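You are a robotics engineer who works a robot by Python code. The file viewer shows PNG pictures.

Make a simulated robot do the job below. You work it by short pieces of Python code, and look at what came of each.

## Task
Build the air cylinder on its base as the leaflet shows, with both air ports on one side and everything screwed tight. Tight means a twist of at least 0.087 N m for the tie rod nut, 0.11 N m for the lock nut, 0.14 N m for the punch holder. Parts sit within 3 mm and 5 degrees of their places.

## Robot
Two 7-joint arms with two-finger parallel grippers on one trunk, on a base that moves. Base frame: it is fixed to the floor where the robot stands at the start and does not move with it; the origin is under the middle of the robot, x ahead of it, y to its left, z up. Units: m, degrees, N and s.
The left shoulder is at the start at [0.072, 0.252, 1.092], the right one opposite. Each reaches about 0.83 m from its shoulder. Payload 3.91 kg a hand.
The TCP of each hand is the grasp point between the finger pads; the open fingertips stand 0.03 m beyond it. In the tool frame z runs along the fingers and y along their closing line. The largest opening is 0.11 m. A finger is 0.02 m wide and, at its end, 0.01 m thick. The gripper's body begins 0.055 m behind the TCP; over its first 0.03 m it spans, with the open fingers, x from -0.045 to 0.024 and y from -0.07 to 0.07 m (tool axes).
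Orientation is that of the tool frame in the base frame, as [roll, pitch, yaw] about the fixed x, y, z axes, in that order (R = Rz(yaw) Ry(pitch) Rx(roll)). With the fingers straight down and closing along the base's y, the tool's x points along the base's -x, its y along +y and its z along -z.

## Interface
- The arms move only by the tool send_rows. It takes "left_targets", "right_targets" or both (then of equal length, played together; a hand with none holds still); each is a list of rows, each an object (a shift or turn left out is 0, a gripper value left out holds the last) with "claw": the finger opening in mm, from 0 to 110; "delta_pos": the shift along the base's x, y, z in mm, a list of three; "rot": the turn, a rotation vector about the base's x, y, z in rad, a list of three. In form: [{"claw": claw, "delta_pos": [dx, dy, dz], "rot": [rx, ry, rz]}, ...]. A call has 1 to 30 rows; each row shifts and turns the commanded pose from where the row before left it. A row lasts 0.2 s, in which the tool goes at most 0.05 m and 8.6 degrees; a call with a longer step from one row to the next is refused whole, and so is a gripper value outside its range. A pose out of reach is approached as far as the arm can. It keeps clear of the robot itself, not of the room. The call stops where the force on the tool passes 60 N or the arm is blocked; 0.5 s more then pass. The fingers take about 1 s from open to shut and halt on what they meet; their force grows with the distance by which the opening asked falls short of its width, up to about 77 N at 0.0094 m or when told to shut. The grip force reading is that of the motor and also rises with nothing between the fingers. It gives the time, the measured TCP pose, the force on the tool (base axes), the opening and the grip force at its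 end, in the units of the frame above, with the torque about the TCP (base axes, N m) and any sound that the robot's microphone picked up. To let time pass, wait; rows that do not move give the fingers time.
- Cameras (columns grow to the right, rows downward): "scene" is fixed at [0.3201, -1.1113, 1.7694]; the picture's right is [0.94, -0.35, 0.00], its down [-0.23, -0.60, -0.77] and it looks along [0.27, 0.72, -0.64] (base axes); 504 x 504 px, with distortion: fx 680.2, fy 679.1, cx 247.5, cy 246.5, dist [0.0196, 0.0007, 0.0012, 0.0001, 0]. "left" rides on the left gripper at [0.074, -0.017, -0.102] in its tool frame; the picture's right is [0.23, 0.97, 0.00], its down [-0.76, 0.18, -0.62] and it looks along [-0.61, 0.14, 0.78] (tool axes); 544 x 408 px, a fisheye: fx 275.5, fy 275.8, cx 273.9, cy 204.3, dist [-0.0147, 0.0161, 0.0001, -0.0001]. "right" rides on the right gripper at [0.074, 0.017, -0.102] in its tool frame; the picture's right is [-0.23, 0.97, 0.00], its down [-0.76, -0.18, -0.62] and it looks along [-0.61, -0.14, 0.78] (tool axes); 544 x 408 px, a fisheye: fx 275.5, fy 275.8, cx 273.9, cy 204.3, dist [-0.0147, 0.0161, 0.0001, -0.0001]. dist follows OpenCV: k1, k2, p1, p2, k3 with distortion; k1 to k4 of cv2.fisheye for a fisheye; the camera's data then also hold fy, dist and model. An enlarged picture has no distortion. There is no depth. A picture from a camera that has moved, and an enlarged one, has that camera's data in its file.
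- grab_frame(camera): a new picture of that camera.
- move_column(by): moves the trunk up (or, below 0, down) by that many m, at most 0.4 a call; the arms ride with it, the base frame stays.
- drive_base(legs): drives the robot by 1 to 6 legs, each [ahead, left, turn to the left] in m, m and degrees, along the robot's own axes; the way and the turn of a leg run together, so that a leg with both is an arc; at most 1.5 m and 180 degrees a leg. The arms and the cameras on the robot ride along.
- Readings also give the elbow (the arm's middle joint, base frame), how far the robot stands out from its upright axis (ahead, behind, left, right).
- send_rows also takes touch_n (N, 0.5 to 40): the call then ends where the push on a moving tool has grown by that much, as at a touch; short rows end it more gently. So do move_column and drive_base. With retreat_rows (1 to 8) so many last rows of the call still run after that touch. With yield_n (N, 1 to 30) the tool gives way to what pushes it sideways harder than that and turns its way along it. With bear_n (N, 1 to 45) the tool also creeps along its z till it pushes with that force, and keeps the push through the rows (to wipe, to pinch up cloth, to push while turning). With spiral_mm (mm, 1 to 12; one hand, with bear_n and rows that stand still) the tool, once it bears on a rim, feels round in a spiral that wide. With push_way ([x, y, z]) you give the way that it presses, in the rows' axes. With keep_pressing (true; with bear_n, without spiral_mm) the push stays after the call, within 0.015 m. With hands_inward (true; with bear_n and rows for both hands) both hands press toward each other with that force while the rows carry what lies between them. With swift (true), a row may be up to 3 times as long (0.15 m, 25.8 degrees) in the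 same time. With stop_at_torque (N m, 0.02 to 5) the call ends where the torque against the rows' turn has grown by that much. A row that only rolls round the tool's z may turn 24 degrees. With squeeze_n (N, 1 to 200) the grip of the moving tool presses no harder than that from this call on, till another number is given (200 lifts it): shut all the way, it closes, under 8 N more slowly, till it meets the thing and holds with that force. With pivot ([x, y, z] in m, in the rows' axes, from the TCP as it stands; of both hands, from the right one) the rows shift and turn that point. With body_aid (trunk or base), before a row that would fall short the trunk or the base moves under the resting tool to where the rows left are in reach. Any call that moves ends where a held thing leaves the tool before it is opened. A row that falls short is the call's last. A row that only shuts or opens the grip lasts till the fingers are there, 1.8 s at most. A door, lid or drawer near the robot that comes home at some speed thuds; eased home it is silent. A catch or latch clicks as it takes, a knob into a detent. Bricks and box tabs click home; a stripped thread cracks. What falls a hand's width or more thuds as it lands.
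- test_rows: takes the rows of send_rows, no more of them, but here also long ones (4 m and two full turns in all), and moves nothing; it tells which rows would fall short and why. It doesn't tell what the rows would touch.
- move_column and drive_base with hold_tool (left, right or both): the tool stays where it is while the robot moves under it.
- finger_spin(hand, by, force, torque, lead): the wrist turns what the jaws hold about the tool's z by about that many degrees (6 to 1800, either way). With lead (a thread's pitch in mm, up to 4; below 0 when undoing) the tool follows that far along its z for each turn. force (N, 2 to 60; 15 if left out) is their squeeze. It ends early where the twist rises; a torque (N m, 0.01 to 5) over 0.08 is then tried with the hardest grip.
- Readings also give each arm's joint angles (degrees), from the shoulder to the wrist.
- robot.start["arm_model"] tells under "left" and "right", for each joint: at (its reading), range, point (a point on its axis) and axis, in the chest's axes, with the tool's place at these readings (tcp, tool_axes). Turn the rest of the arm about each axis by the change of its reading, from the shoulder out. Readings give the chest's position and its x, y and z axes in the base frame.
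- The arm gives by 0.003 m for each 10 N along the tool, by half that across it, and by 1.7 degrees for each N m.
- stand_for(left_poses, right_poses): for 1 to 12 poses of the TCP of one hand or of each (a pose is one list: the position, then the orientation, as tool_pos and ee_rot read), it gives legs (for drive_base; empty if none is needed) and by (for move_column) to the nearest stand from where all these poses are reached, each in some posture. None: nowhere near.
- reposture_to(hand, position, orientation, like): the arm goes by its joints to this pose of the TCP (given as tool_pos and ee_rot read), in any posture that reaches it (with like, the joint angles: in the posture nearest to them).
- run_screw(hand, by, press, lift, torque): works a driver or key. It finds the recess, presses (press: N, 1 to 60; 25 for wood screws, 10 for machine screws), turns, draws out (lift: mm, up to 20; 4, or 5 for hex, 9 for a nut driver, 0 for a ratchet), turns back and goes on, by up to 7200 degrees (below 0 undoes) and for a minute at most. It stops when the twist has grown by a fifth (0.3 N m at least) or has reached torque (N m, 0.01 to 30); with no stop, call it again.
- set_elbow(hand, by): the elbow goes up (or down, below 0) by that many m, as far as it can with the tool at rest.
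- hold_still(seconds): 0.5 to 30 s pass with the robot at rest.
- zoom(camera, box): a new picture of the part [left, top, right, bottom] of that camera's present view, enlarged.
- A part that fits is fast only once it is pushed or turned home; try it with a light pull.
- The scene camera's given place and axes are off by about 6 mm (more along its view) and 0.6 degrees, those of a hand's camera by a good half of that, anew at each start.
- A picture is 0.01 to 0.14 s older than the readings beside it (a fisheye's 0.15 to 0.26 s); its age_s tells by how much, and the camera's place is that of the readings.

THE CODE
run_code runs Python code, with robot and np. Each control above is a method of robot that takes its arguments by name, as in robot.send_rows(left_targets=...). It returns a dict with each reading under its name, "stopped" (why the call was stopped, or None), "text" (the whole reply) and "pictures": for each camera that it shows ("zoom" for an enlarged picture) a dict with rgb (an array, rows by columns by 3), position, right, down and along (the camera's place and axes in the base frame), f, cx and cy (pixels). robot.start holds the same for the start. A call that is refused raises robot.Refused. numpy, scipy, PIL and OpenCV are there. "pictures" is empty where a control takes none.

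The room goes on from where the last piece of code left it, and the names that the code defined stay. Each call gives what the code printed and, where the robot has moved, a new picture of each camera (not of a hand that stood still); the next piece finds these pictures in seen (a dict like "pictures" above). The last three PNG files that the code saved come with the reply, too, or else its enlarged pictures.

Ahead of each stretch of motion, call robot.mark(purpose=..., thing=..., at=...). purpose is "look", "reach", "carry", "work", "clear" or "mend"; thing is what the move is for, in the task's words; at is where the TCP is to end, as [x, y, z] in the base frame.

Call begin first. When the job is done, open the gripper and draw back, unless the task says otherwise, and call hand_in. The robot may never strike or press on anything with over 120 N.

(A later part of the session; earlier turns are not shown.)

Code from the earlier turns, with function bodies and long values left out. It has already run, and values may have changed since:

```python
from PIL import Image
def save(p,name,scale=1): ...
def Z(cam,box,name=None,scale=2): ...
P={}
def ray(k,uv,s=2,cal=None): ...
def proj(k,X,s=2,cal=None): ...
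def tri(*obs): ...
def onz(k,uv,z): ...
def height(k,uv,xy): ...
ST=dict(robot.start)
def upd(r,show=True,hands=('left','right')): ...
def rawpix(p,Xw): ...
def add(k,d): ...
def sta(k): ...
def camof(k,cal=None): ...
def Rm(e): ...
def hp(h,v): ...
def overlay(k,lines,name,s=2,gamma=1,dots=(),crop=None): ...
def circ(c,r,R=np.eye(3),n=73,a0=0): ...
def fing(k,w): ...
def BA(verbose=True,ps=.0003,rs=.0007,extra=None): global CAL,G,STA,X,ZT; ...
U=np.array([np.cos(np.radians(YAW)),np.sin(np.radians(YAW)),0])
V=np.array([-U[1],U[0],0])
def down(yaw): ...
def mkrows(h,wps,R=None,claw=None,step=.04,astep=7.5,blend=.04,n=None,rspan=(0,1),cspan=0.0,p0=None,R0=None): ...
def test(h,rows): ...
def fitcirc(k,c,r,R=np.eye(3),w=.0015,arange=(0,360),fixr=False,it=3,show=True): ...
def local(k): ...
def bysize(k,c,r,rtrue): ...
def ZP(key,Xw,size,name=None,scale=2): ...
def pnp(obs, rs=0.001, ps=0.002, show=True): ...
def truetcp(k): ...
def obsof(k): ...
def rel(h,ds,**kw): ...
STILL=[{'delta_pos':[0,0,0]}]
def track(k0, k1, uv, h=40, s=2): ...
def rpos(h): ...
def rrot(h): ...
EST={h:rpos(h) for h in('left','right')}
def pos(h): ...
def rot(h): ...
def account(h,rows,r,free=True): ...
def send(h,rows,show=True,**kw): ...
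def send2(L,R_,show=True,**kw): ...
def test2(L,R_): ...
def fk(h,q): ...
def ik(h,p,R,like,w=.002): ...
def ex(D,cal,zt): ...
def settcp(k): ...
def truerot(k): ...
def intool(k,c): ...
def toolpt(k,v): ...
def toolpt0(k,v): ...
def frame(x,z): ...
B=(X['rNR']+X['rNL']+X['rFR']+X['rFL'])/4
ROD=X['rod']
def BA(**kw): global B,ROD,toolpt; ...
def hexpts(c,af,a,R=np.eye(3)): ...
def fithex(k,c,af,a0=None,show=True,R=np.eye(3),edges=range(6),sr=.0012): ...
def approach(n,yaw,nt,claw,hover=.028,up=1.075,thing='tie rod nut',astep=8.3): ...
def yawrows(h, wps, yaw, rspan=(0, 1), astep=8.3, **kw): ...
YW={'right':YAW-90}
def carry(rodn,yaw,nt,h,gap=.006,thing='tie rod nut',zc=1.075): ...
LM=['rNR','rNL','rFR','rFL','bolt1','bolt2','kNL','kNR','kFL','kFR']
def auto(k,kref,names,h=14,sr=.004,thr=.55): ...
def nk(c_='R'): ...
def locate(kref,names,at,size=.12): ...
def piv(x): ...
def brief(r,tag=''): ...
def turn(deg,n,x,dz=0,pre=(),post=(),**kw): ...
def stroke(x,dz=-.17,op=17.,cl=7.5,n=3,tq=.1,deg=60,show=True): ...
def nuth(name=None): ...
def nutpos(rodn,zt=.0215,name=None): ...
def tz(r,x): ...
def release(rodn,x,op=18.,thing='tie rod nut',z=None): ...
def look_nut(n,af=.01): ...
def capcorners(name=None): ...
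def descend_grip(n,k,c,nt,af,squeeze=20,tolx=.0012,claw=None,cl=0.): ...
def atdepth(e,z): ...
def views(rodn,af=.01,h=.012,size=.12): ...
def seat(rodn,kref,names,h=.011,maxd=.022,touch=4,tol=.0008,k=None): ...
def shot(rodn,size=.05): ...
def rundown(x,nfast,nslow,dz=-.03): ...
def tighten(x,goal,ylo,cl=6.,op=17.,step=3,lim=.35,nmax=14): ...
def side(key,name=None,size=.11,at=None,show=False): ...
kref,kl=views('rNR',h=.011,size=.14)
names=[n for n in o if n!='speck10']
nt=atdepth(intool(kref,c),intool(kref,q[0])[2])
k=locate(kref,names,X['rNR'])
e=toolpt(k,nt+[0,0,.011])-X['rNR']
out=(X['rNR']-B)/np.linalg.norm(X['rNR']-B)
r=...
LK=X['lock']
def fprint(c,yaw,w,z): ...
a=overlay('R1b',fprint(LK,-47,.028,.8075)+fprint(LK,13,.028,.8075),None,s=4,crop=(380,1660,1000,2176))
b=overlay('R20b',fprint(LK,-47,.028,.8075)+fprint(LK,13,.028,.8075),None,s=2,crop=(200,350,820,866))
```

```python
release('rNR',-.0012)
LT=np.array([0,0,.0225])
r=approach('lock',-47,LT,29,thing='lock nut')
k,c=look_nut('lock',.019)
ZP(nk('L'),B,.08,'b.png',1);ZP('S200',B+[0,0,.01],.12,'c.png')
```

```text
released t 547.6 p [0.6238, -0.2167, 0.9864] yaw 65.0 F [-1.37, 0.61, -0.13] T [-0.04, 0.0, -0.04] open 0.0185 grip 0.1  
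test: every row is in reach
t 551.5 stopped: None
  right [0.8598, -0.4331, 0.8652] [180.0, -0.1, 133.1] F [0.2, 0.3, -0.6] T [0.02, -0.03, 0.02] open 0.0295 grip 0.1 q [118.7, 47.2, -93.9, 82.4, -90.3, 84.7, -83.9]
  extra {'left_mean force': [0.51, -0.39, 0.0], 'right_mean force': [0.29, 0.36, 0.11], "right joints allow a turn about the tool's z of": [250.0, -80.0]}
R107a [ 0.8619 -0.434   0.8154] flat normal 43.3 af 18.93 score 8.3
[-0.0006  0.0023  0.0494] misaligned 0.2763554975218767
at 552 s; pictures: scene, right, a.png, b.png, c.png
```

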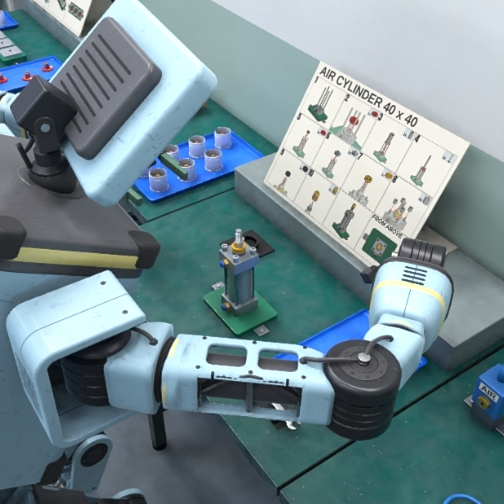

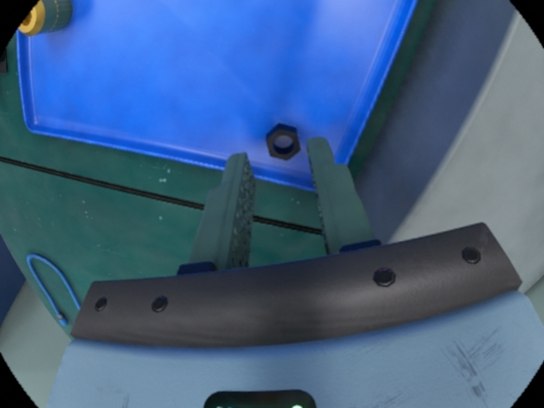

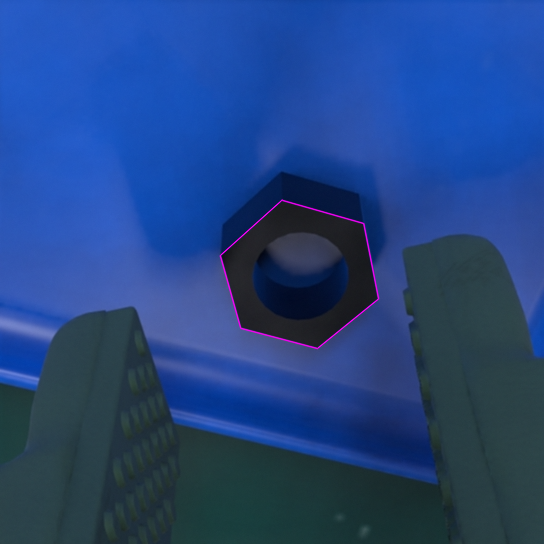

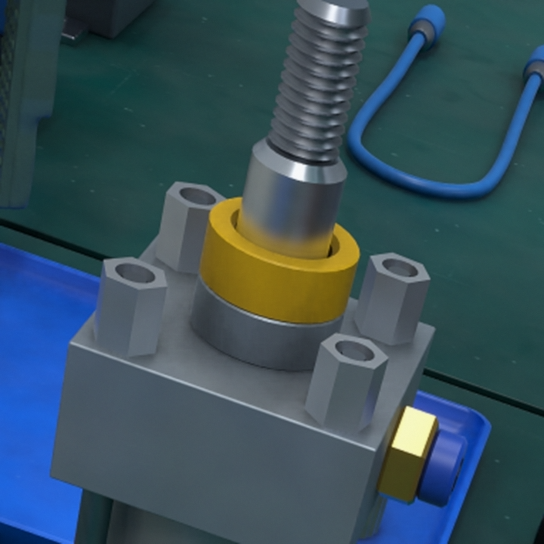

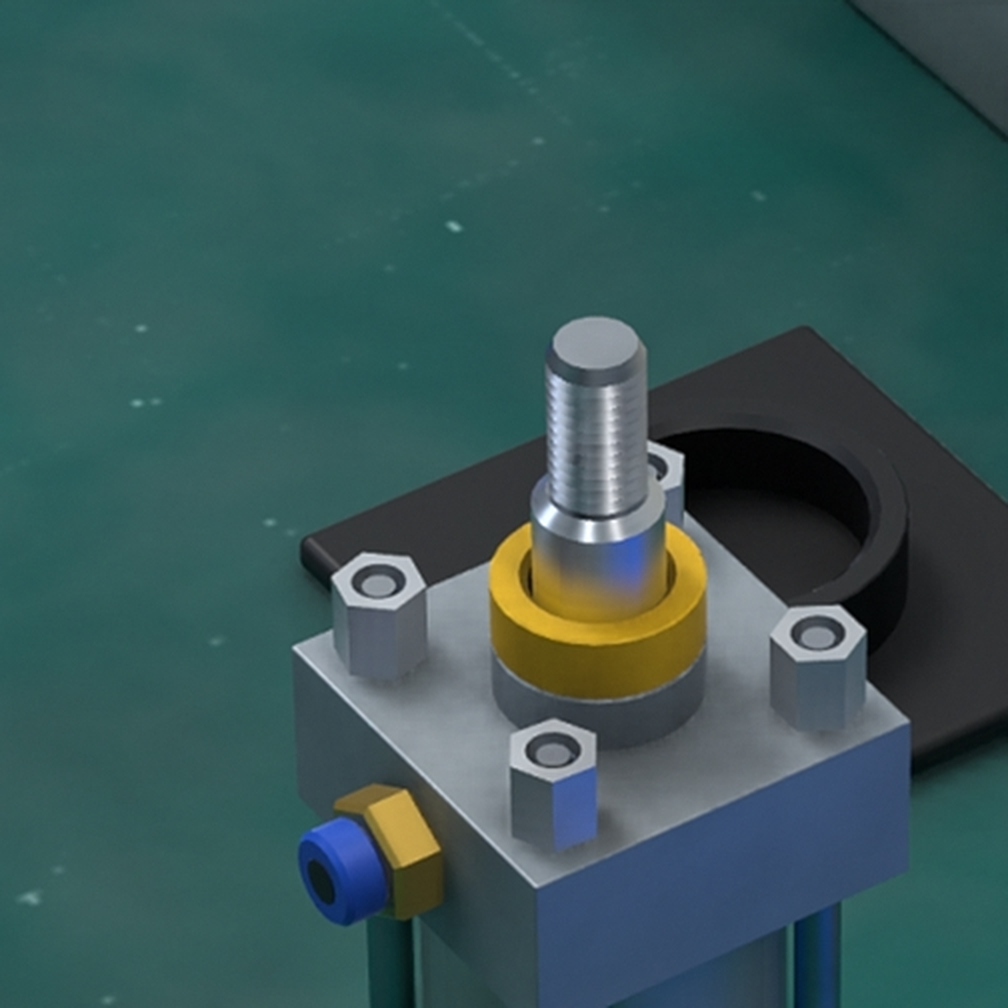

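```python
kl=nk('L');side(kl,size=.11)
X['rod']=tri(('S200',(596,343)),(kl,proj(kl,fitcirc(kl,X['rod'],.005,w=.0008,fixr=True)[0])))[0];print(X['rod']-B,X['rod']-ROD)
X['rod']=onz('S200',(596,343),ROD[2]);print(X['rod']-B)
nt=descend_grip('lock',k,c,LT,.019,squeeze=25,tolx=.0008)
if .017<ST['right_opening']<.0195:
    r=carry('rod',74,nt,.011,gap=.007,thing='lock nut',zc=1.09)
    kl=nk('L');side(kl,size=.12,at=B+[0,0,.025]);kref=nk();ZP(kref,B,.15);P[kref]['sig']=1.2
    c=toolpt(kref,nt);a=YW['right']+90
    overlay(kl,[hexpts(c,.019,a)],'b.png',gamma=.7);overlay(kref,[hexpts(c,.019,a)],'a.png',dots=[X[a_] for a_ in LM],gamma=.7)
    print({n:tuple(np.round(proj(kref,X[n])).astype(int).tolist()) for n in X if (n in LM or n.startswith('speck')) and (abs(proj(kref,X[n])-544)<540).all()})
```

```text
L109a c [ 0.6365 -0.1922  1.0028] dia mm 10.0 res 0.075 uv [634.875  174.2865]
[ 0.0001 -0.0009  0.0417] [ 0.0002 -0.0002 -0.0001]
[-0.0001 -0.0011  0.0417]
R110a [ 0.8625 -0.4331  0.8154] flat normal 43.2 af 18.85 score 8.3
before grip [0.0003 0.0011 0.0225] z 0.022552209142390978 0.022428863813948485 [-0.28, -0.24, -0.41]
t 554.4 stopped: None
  right [0.8613, -0.4331, 0.8379] [180.0, -0.1, 133.1] F [-0.1, 0.7, 0.7] T [0.0, -0.01, 0.0] open 0.0182 grip 21.3 q [116.1, 46.5, -94.4, 81.1, -91.7, 82.1, -84.4]
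  extra {'left_mean force': [-0.14, -0.14, 0.16], 'right_mean force': [0.01, -0.16, 0.11], "right joints allow a turn about the tool's z of": [250.0, -80.0]}
R111a [ 0.8618 -0.4336  0.8155] flat normal 43.4 af 18.8 score 6.7
held [0.0004 0.0003 0.0225]
test: every row is in reach
t 559.7 stopped: None
  right [0.6369, -0.1908, 1.0436] [-179.8, 0.0, -106.0] F [0.2, -0.3, -0.3] T [-0.03, 0.0, -0.02] open 0.0182 grip 21.2 q [136.4, 19.6, -83.3, 104.2, -72.3, 97.7, -153.5]
  extra {'left_mean force': [0.28, 0.35, -0.09], 'right_mean force': [-0.37, 0.03, -0.49], "right joints allow a turn about the tool's z of": [340.0, -20.0]}
tgt [ 0.6367 -0.1921  1.0433]
{'speck2': (858, 757), 'bolt1': (334, 118), 'bolt2': (733, 586), 'speck3': (969, 864), 'speck9': (284, 588), 'speck10': (260, 28), 'rNR': (570, 433), 'rNL': (728, 615), 'rFR': (395, 604), 'rFL': (556, 757), 'speck12': (291, 643), 'kFL': (552, 777), 'kNL': (785, 586), 'kNR': (570, 324), 'kFR': (333, 571)}
at 560 s; pictures: scene, right, b.png, a.png
```

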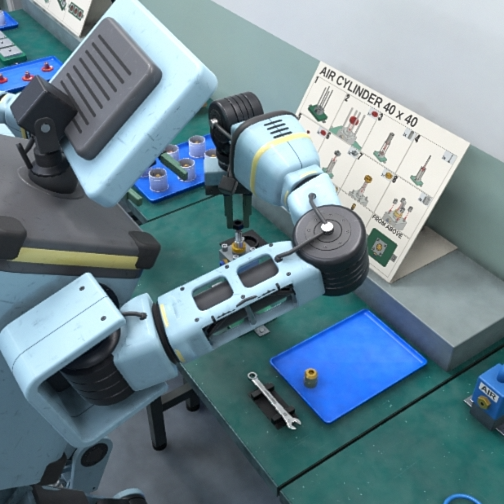

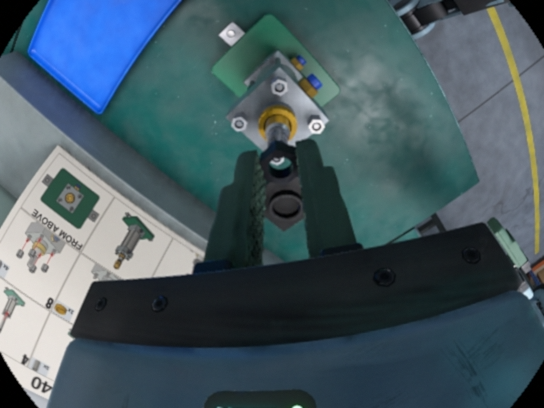

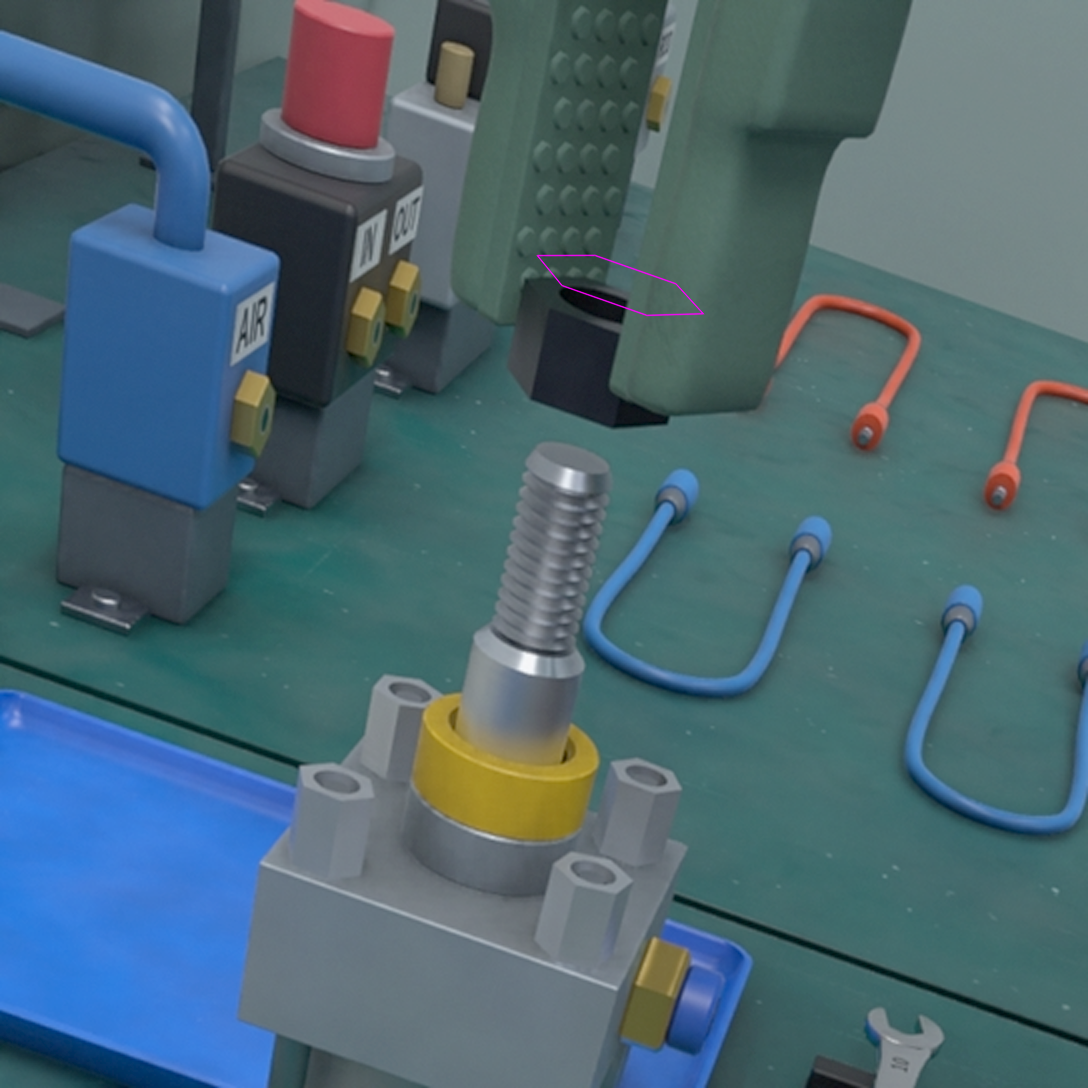

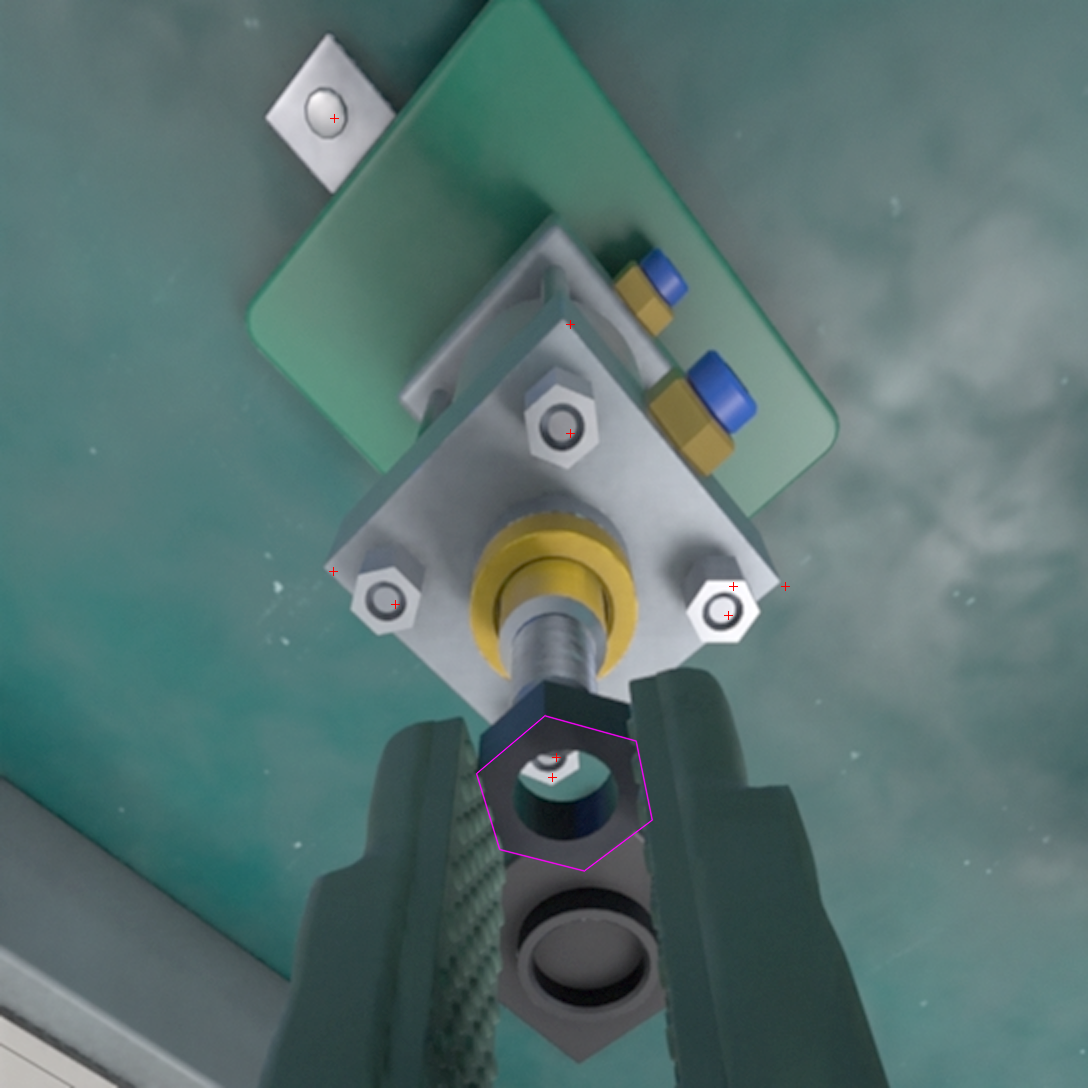

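```python
for n in('NL','NR','FL','FR'): X['h'+n]=X['r'+n]+[0,0,.0008]
print(height('S200',(379,580),X['rNL'])-X['rNL'],height('S200',(553,750),X['rNR'])-X['rNR'],height('S200',(818,633),X['rFR'])-X['rFR'])
pnp({kl:dict(hFL=(337,782),hFR=(408,691),hNR=(645,774),hNL=(593,872),kFL=(260,866),kNL=(616,986))},ps=.001);SREF=kl
o=dict(bolt1=(326,113),speck9=(278,587),speck12=(285,641),rFR=(386,601),rNR=(562,426),rNL=(722,610),kFR=(324,568),kNR=(563,319),kNL=(780,581))
T=pnp({kref:o},rs=.002);EST['right']=T.copy();names=[n for n in o if n!='bolt1']
c=toolpt(kref,nt);print(c-[0,0,.011]-X['rod'],proj(kl,X['rod']))
overlay(kl,[hexpts(c,.019,a),hexpts(c-[0,0,.011],.019,a),circ(X['rod'],.005)],'b.png',gamma=.7,s=4,crop=(900,450,1500,1050))
overlay(kref,[circ(X['rod']-[0,0,.026],.008)],'a.png',gamma=.7,s=4,crop=(900,1050,1400,1500))
```

```text
[ 0.0001 -0.      0.0008] [-0.      0.      0.0007] [-0.      0.      0.0007]
pnp [ 0.267  -0.2485  0.1356 -0.7456 -1.6378 -0.6389] res [-0.8 -0.   0.6  0.6 -0.1  0.4 -0.6 -0.3 -0.  -2.3  0.8  0.5]
pnp [0.2521 0.9124 1.4804 0.9282 0.2295 1.4023] res [ 0.2 -0.1 -0.  -0.5  0.3  0.5  0.5 -0.7  0.   0.8  0.4  0.6  0.2 -0.4 -1.2 -0.8 -0.3  0.6]
[-0.001   0.0008  0.007 ] [571.5291 457.6185]
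at 560 s; pictures: b.png, a.png
```

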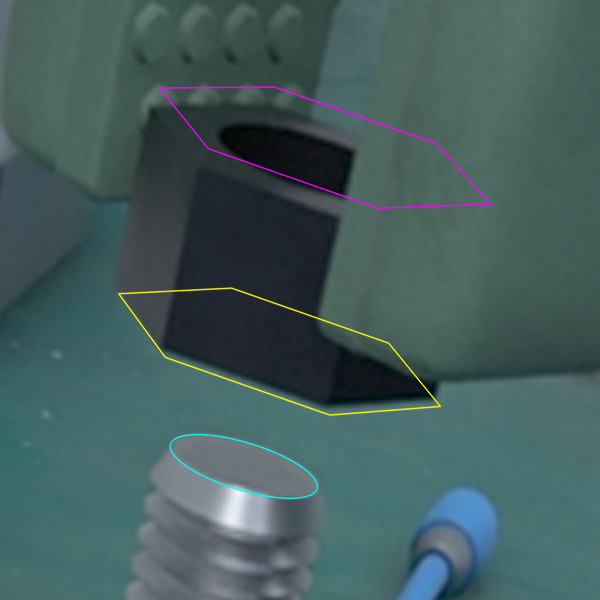

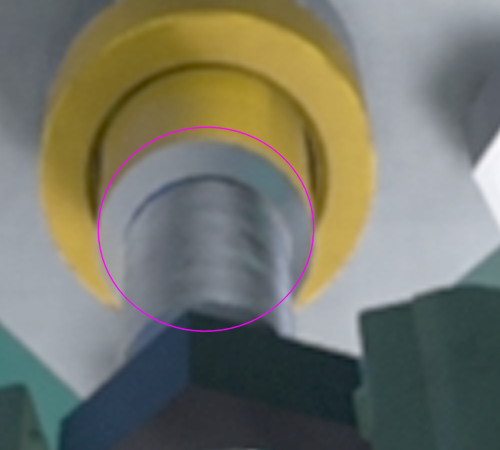

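```python
nt=atdepth(nt,.0235);print(nt)
def seat(rodn,kref,names,h=.011,maxd=.022,touch=6,tol=.001,step=1.):
    e=toolpt(kref,nt+[0,0,h])-X[rodn];print('offset',e)
    for it in range(2):
        if np.linalg.norm(e[:2])<tol and e[2]<.0045: break
        dz=-max(0,e[2]-.003)*1000
        r=send('right',[{'delta_pos':[-e[0]*330,-e[1]*330,dz/2]}]*2+STILL*2,show=False)
        k=locate(kref,names,B,size=.15);e=toolpt(k,nt+[0,0,h])-X[rodn];print('offset',e)
    if np.linalg.norm(e[:2])>=tol: return None
    r=send('right',[{'delta_pos':[-e[0]*450,-e[1]*450,-1]}]+[{'delta_pos':[0,0,-step]}]*int(maxd*1000/step),touch_n=touch,show=False);brief(r,'seat')
    k=locate(kref,names,B,size=.15);e=toolpt(k,nt+[0,0,h])-X[rodn];print('on by',e)
    overlay(k,[],'a.png',dots=[X[rodn]],gamma=.7,crop=(300,350,850,900));return e
e=seat('rod',kref,names,h=.010,maxd=.029,step=1.2)
ZP(nk('L'),B+[0,0,.025],.08,'b.png',1);
```

```text
[-0.0002  0.0002  0.0235]
offset [-0.0007  0.0013  0.007 ]
pnp [-0.7833  0.1256 -0.3588  0.0894  0.3282 -0.3493] res [ 0.1  0.9  0.   0.7  0.   0.1  0.3 -0.3  0.  -0.3 -0.1 -0.3 -0.2  0.2 -0.1 -0.2]
offset [0.0004 0.0011 0.0018]
pnp [ 0.1307 -0.1297  0.0908  0.8958  0.065   1.1344] res [-0.1 -0.2 -0.1 -0.1  0.1  0.3 -0.1  0.1  0.1 -0.1 -0.  -0.5  0.1  0.2 -0.1  0. ]
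offset [-0.0001 -0.0001  0.0029]
STOP stopped in row 7 (right hand): the force on the tool changed by as much as was asked; the commanded pose now lies on the row's line, as far along as the tool got
seat t 563.5 p [0.6379, -0.1927, 1.0356] yaw 74.0 F [-0.5, 0.2, -0.3] T [0.0, 0.03, 0.0] open 0.0182 grip 21.5  stopped in row 7 (right hand): the force on the tool changed by as much as was asked; the commanded pose now l
pnp [-0.1403  0.2939  0.0219  1.0778  0.5012  1.0992] res [ 0.2  0.1  0.2  0.1 -0.2  0.1 -0.2 -0.1 -0.  -0.   0.  -0.2  0.1  0.2  0.1 -0.1]
on by [ 0.0013 -0.0001 -0.0007]
at 563 s; pictures: scene, right, a.png, b.png
```

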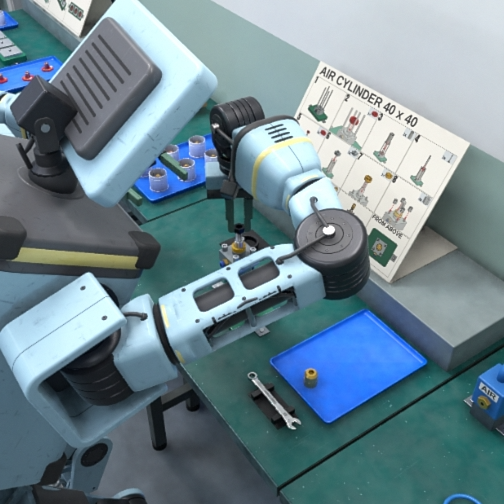

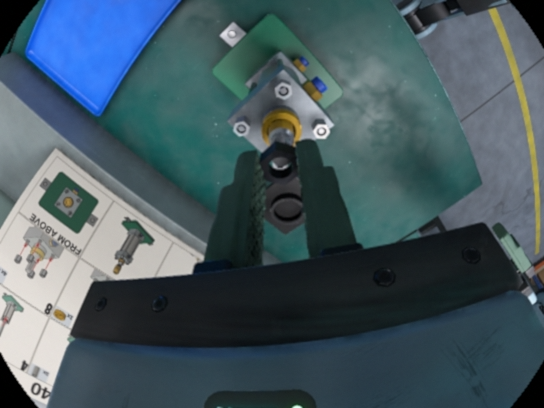

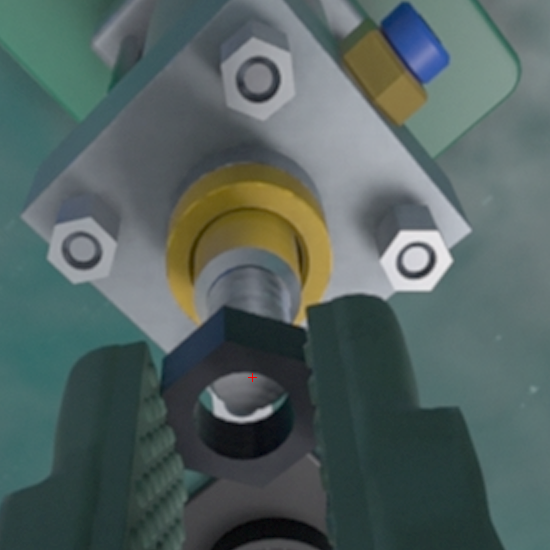

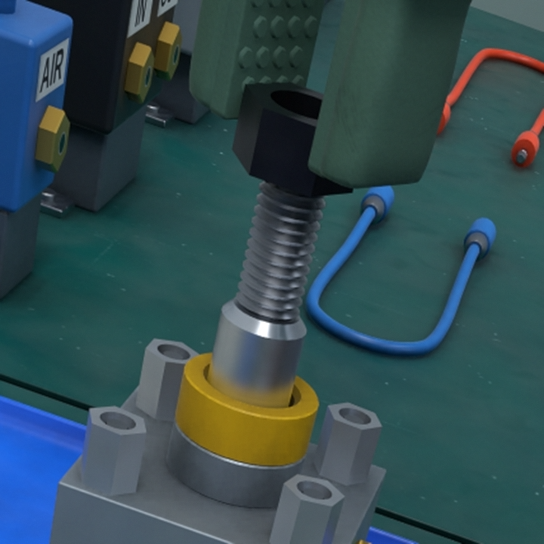

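```python
r=send('right',[{'delta_pos':[-.9,0,0]}]+STILL+[{'delta_pos':[0,0,-1]}]*4+[{'delta_pos':[0,0,-1.3]}]*17,touch_n=6,show=False);brief(r)
k=locate(kref,names,B,size=.15);e=toolpt(k,nt+[0,0,.01])-X['rod'];print('on by',e)
overlay(k,[],'a.png',dots=[X['rod']],gamma=.7,crop=(300,350,850,900));ZP(nk('L'),B+[0,0,.025],.08,'b.png',1);
```

```text
STOP stopped in row 18 (right hand): the force on the tool changed by as much as was asked; the commanded pose now lies on the row's line, as far along as the tool got
 t 567.6 p [0.6374, -0.1927, 1.0213] yaw 74.0 F [-0.1, 0.6, 0.3] T [0.0, -0.02, -0.02] open 0.0182 grip 22.1  stopped in row 18 (right hand): the force on the tool changed by as much as was asked; the commanded pose now 
pnp [-0.3387  0.2282 -0.203   1.0429 -1.0601 -0.509 ] res [ 0.1  0.4  0.1  0.4  0.   0.1  0.  -0.5  0.2 -0.2 -0.   0.  -0.2  0.1 -0.2 -0. ]
on by [-0.0003 -0.0001 -0.0155]
at 568 s; pictures: scene, right, a.png, b.png
```

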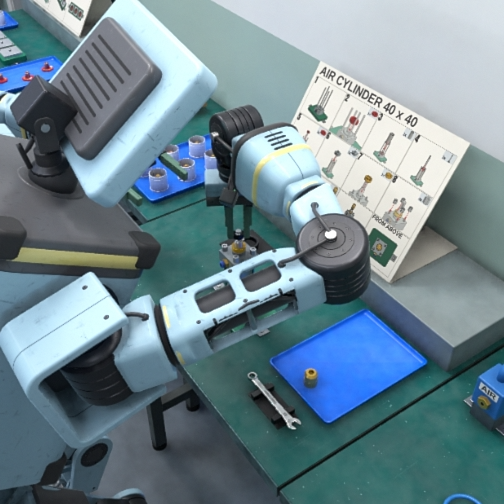

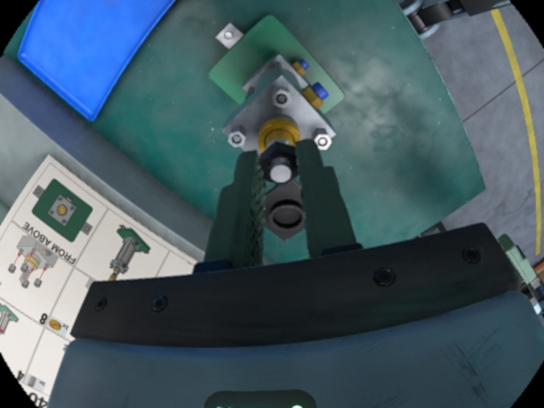

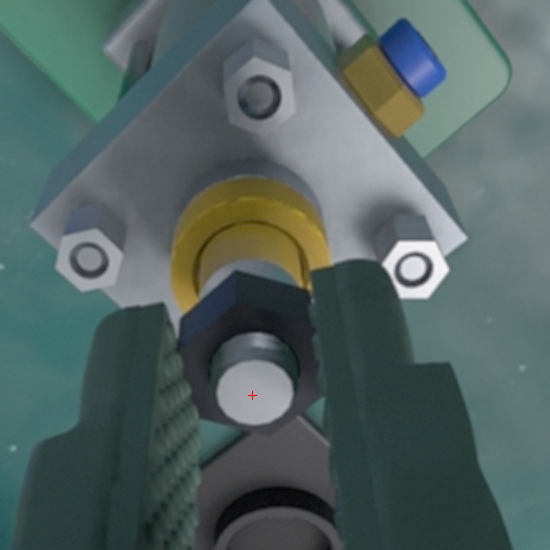

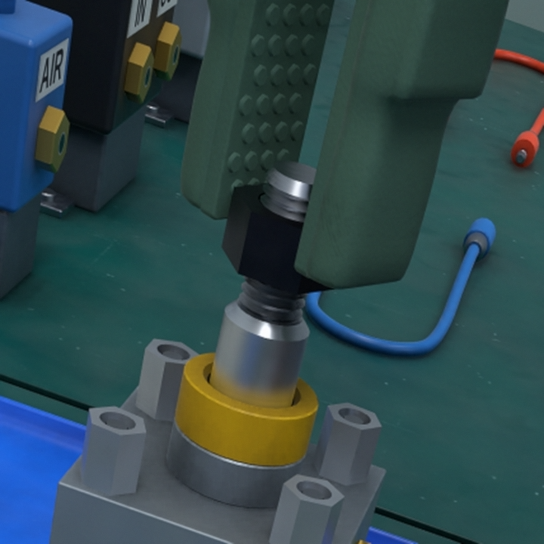

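```python
import inspect
kl0=nk('L');ZP(kl0,X['rod']-[0,0,.012],.08,'a.png')
kr0=nk('R');ZP(kr0,X['rod']-[0,0,.012],.08,'b.png')
print(rpos('right'),X['rod'])
```

```text
[ 0.6374 -0.1927  1.0213] [ 0.6363 -0.1925  1.0028]
at 568 s; pictures: a.png, b.png
```

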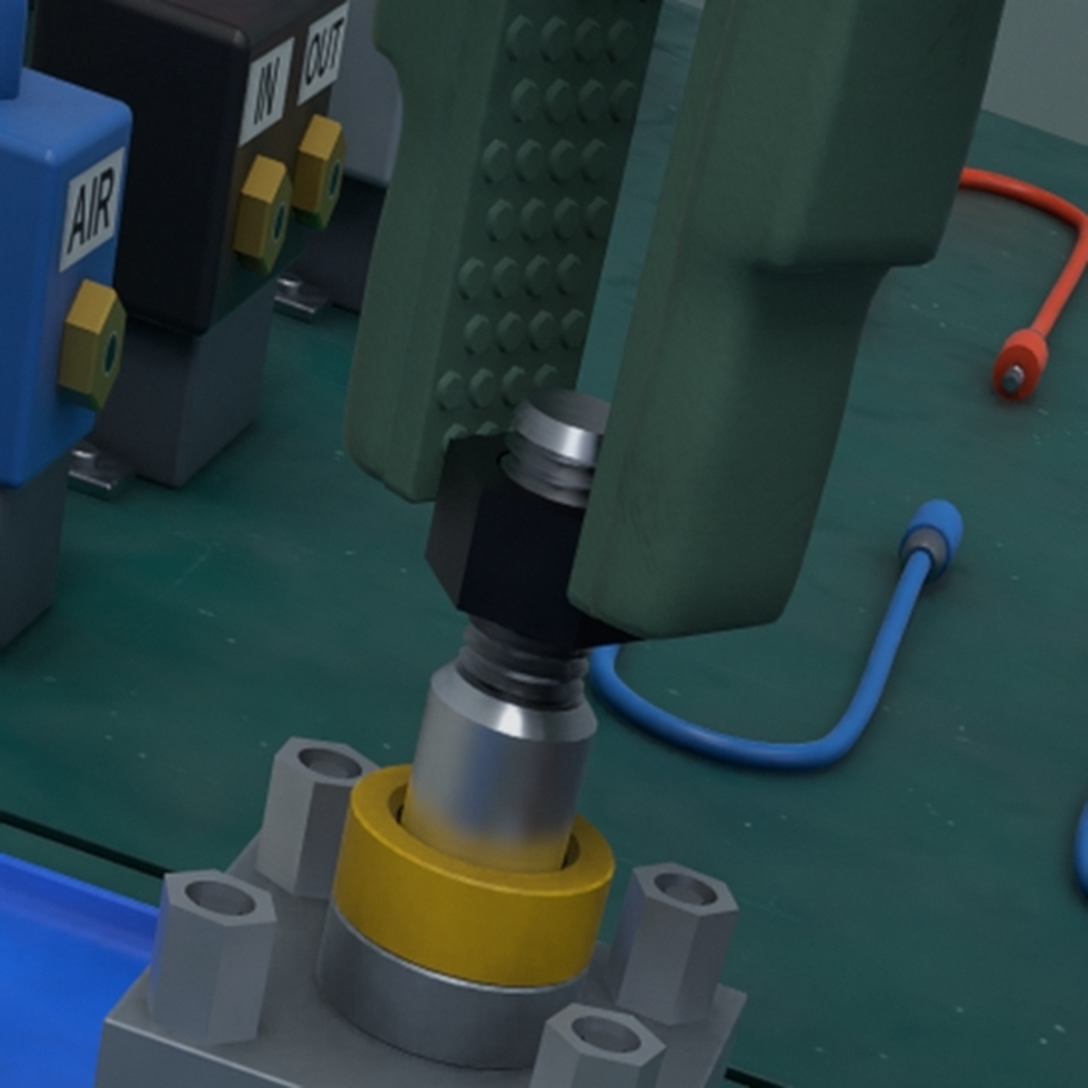

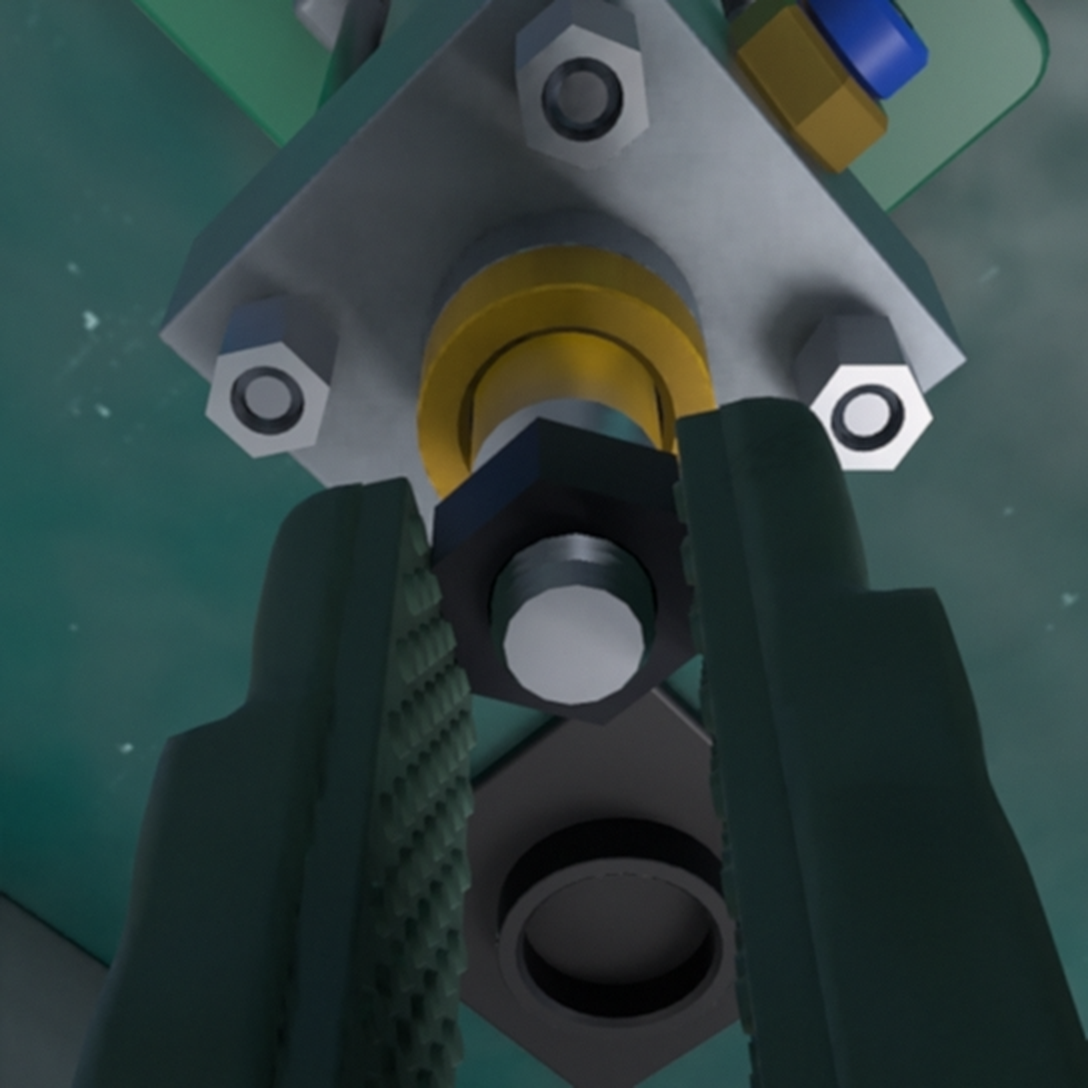

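```python
robot.mark(purpose='work',thing='lock nut',at=[0.6365,-0.1927,1.015])
print(ST['right_contact_force'],ST['right_ft_torque'])
r=turn(-300,15,0.,post=STILL*2,stop_at_torque=.15);brief(r,'turn');print(YW,r['right_joint angles'])
kl=nk('L');ZP(kl,X['rod']-[0,0,.012],.08,'a.png')
kr=nk('R');ZP(kr,X['rod']-[0,0,.012],.08,'b.png')
```

```text
[-0.1, 0.6, 0.3] [0.0, -0.02, -0.02]
turn t 571.2 p [0.6366, -0.193, 1.0201] yaw 134.0 F [0.32, 0.5, 0.02] T [-0.01, -0.07, 0.02] open 0.0182 grip 21.2  
{'right': -226} [154.7, 18.1, -107.7, 106.1, -59.7, 76.7, 139.0]
at 571 s; pictures: scene, right, a.png, b.png
```

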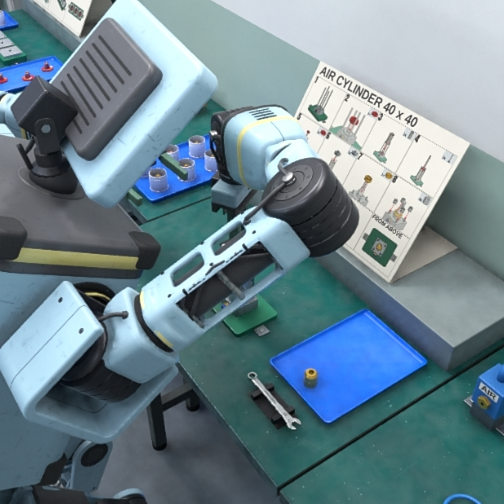

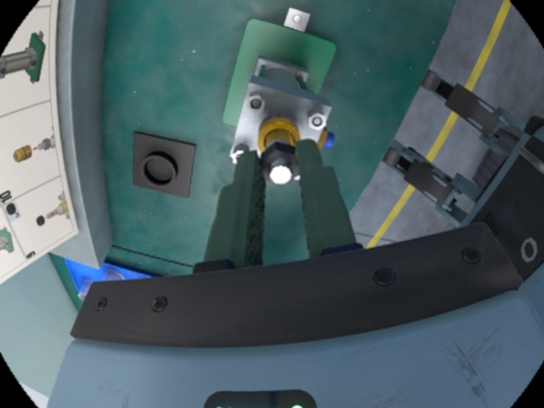

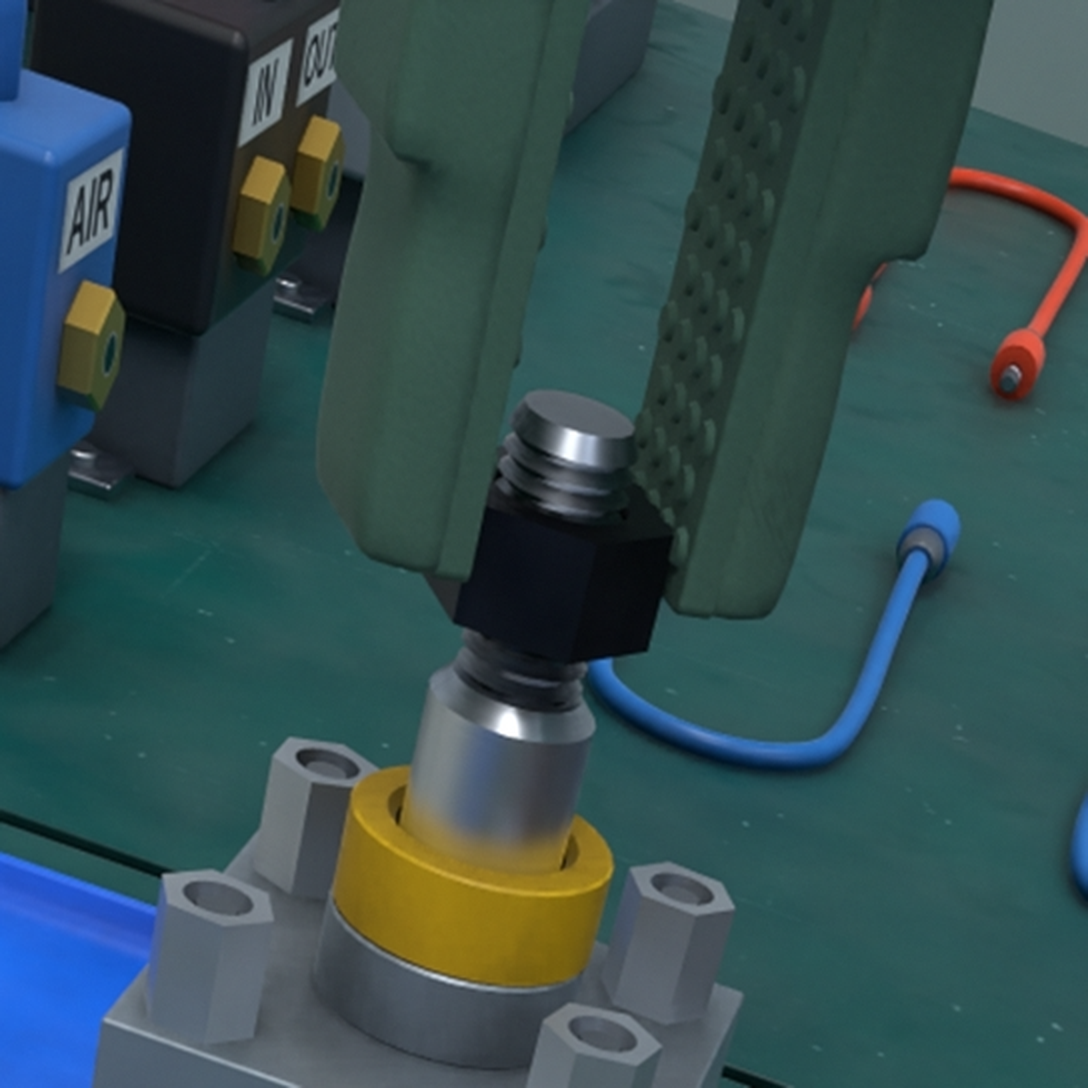

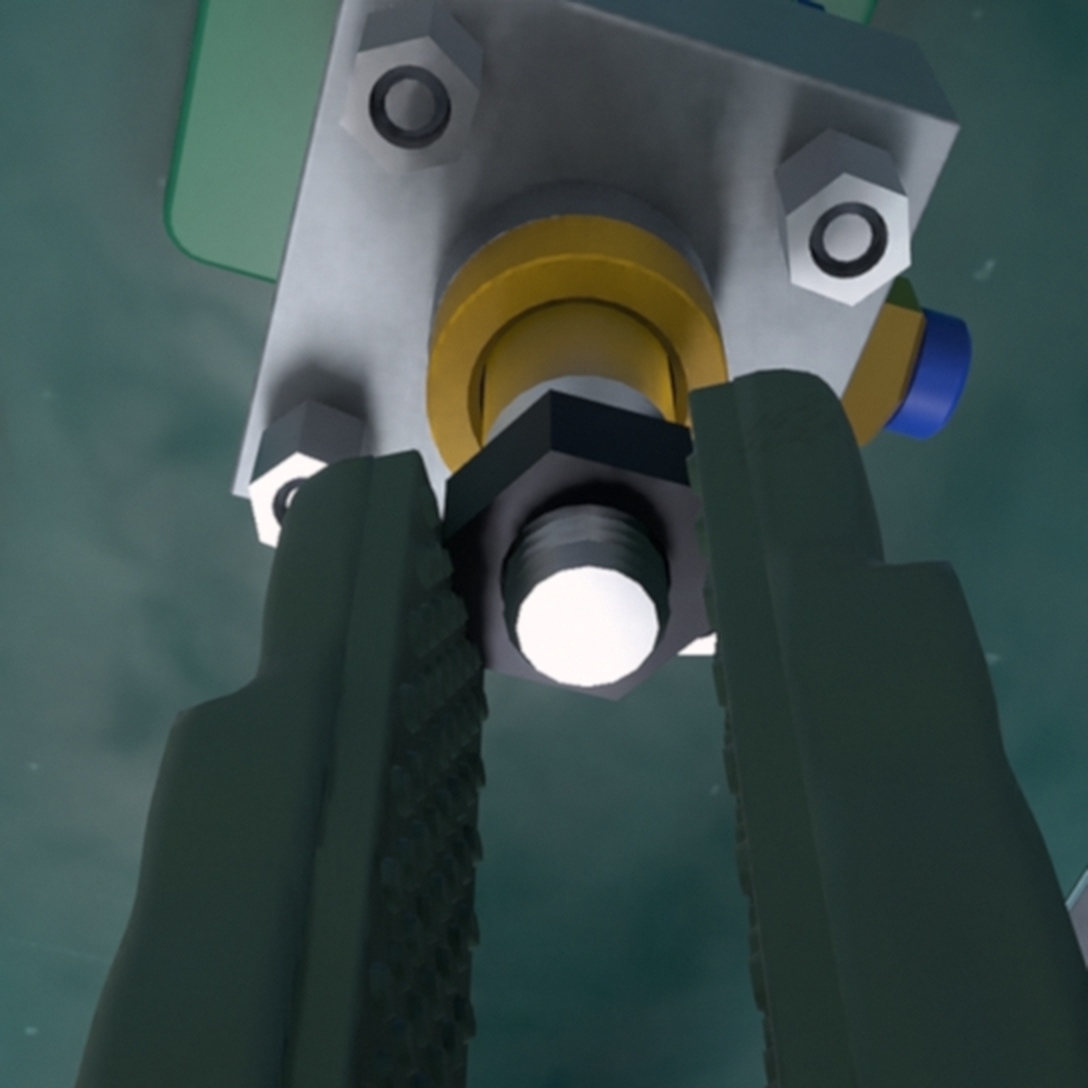

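```python
def longstroke(op,cl,dz,n=15,tq=.12,deg=300,x=0.):
    back=74-YW['right'];back=60*round(back/60) if deg%60==0 else back
    r=turn(back,int(np.ceil(back/23.5)),x,pre=[{'claw':op}],post=[{'delta_pos':[0,0,dz]},{'claw':cl}]);brief(r,'back')
    if r['stopped']: return r
    r=turn(-deg,n,x,stop_at_torque=tq);brief(r,'turn');return r
r=longstroke(29.,13.,-1.2)
if not r['stopped']: r=longstroke(29.,13.,-1.0)
print(YW)
kl=nk('L');ZP(kl,X['rod']-[0,0,.012],.08,'a.png')
```

```text
back t 575.8 p [0.6366, -0.1941, 1.0193] yaw 74.3 F [0.6, 0.2, 0.1] T [-0.02, 0.0, -0.01] open 0.0183 grip 21.9  
turn t 579.5 p [0.6376, -0.1922, 1.019] yaw 134.2 F [0.2, 0.6, -0.1] T [0.1, -0.04, 0.03] open 0.0182 grip 21.6  
back t 584.1 p [0.6374, -0.192, 1.0191] yaw 74.5 F [0.7, 0.2, -0.5] T [0.03, 0.01, 0.01] open 0.0183 grip 21.7  
turn t 587.5 p [0.6382, -0.1941, 1.0173] yaw 134.0 F [0.3, 2.8, -0.3] T [0.13, -0.02, 0.01] open 0.0182 grip 21.4  
{'right': -226}
at 588 s; pictures: scene, a.png
```

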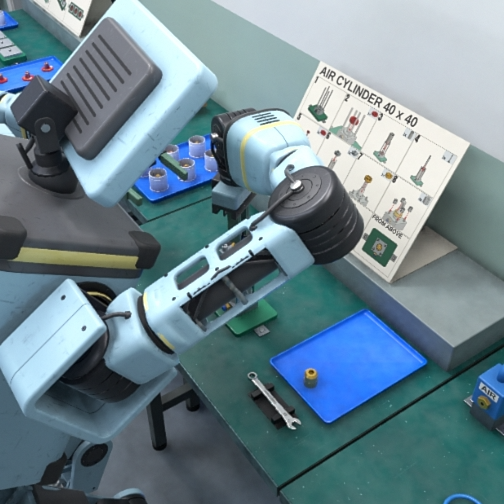

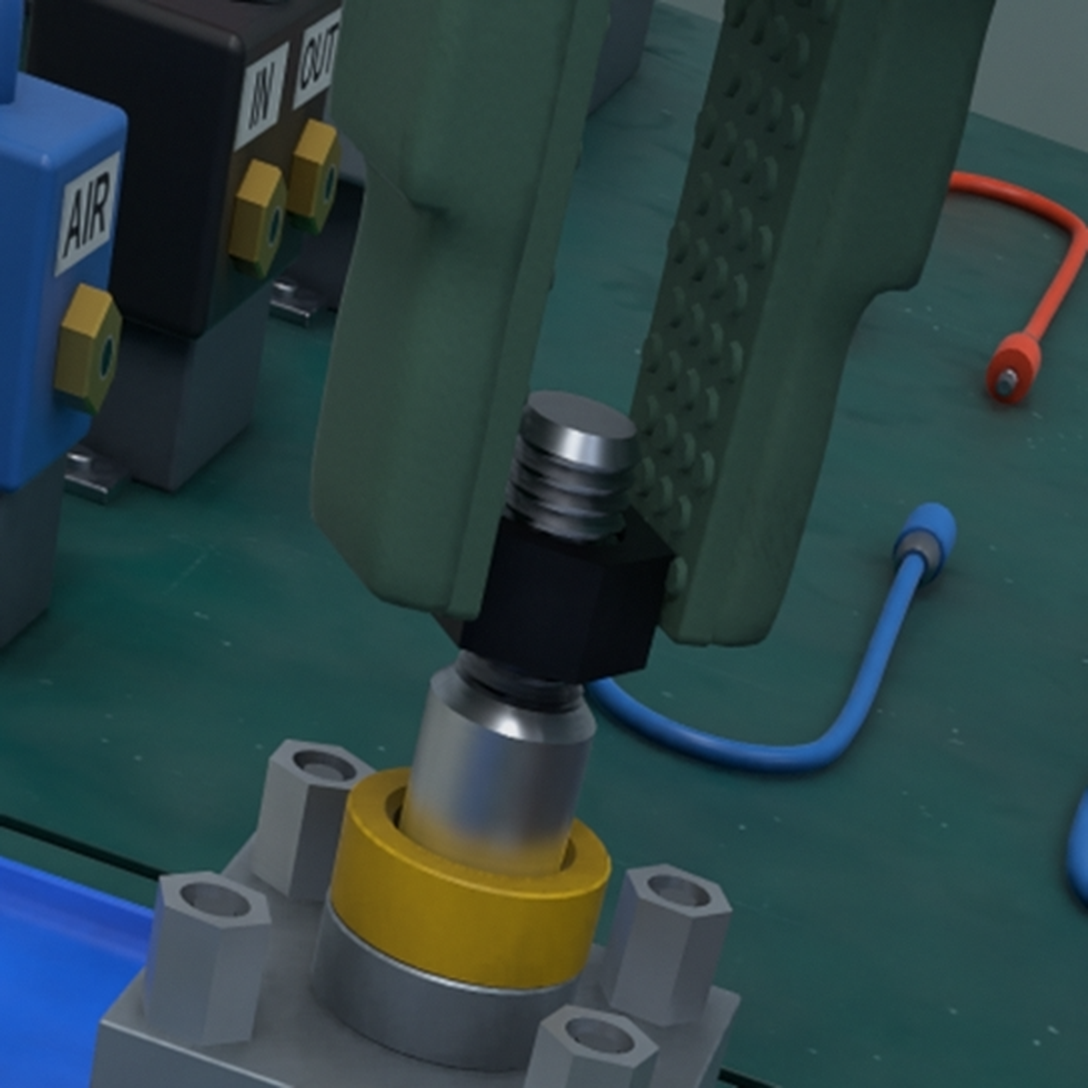

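```python
r=longstroke(29.,13.,-1.0)
if not r['stopped']: r=longstroke(29.,13.,-1.0,n=25)
print(YW)
kl=nk('L');ZP(kl,X['rod']-[0,0,.012],.08,'a.png')
```

```text
back t 592.1 p [0.637, -0.1927, 1.0169] yaw 74.5 F [-0.2, -0.1, 0.9] T [-0.01, 0.04, 0.0] open 0.0183 grip 21.2  
turn t 595.9 p [0.6379, -0.193, 1.0175] yaw 134.2 F [2.3, -0.9, -0.5] T [-0.11, -0.1, 0.0] open 0.0182 grip 21.0  
back t 601.1 p [0.6378, -0.1925, 1.0177] yaw 74.5 F [0.8, 0.1, 4.0] T [0.0, 0.01, 0.0] open 0.0182 grip 20.6  
turn t 606.8 p [0.6381, -0.1925, 1.0142] yaw 134.2 F [0.1, 0.2, 0.6] T [0.1, -0.04, 0.02] open 0.0182 grip 21.3  
{'right': -226}
at 607 s; pictures: scene, a.png
```

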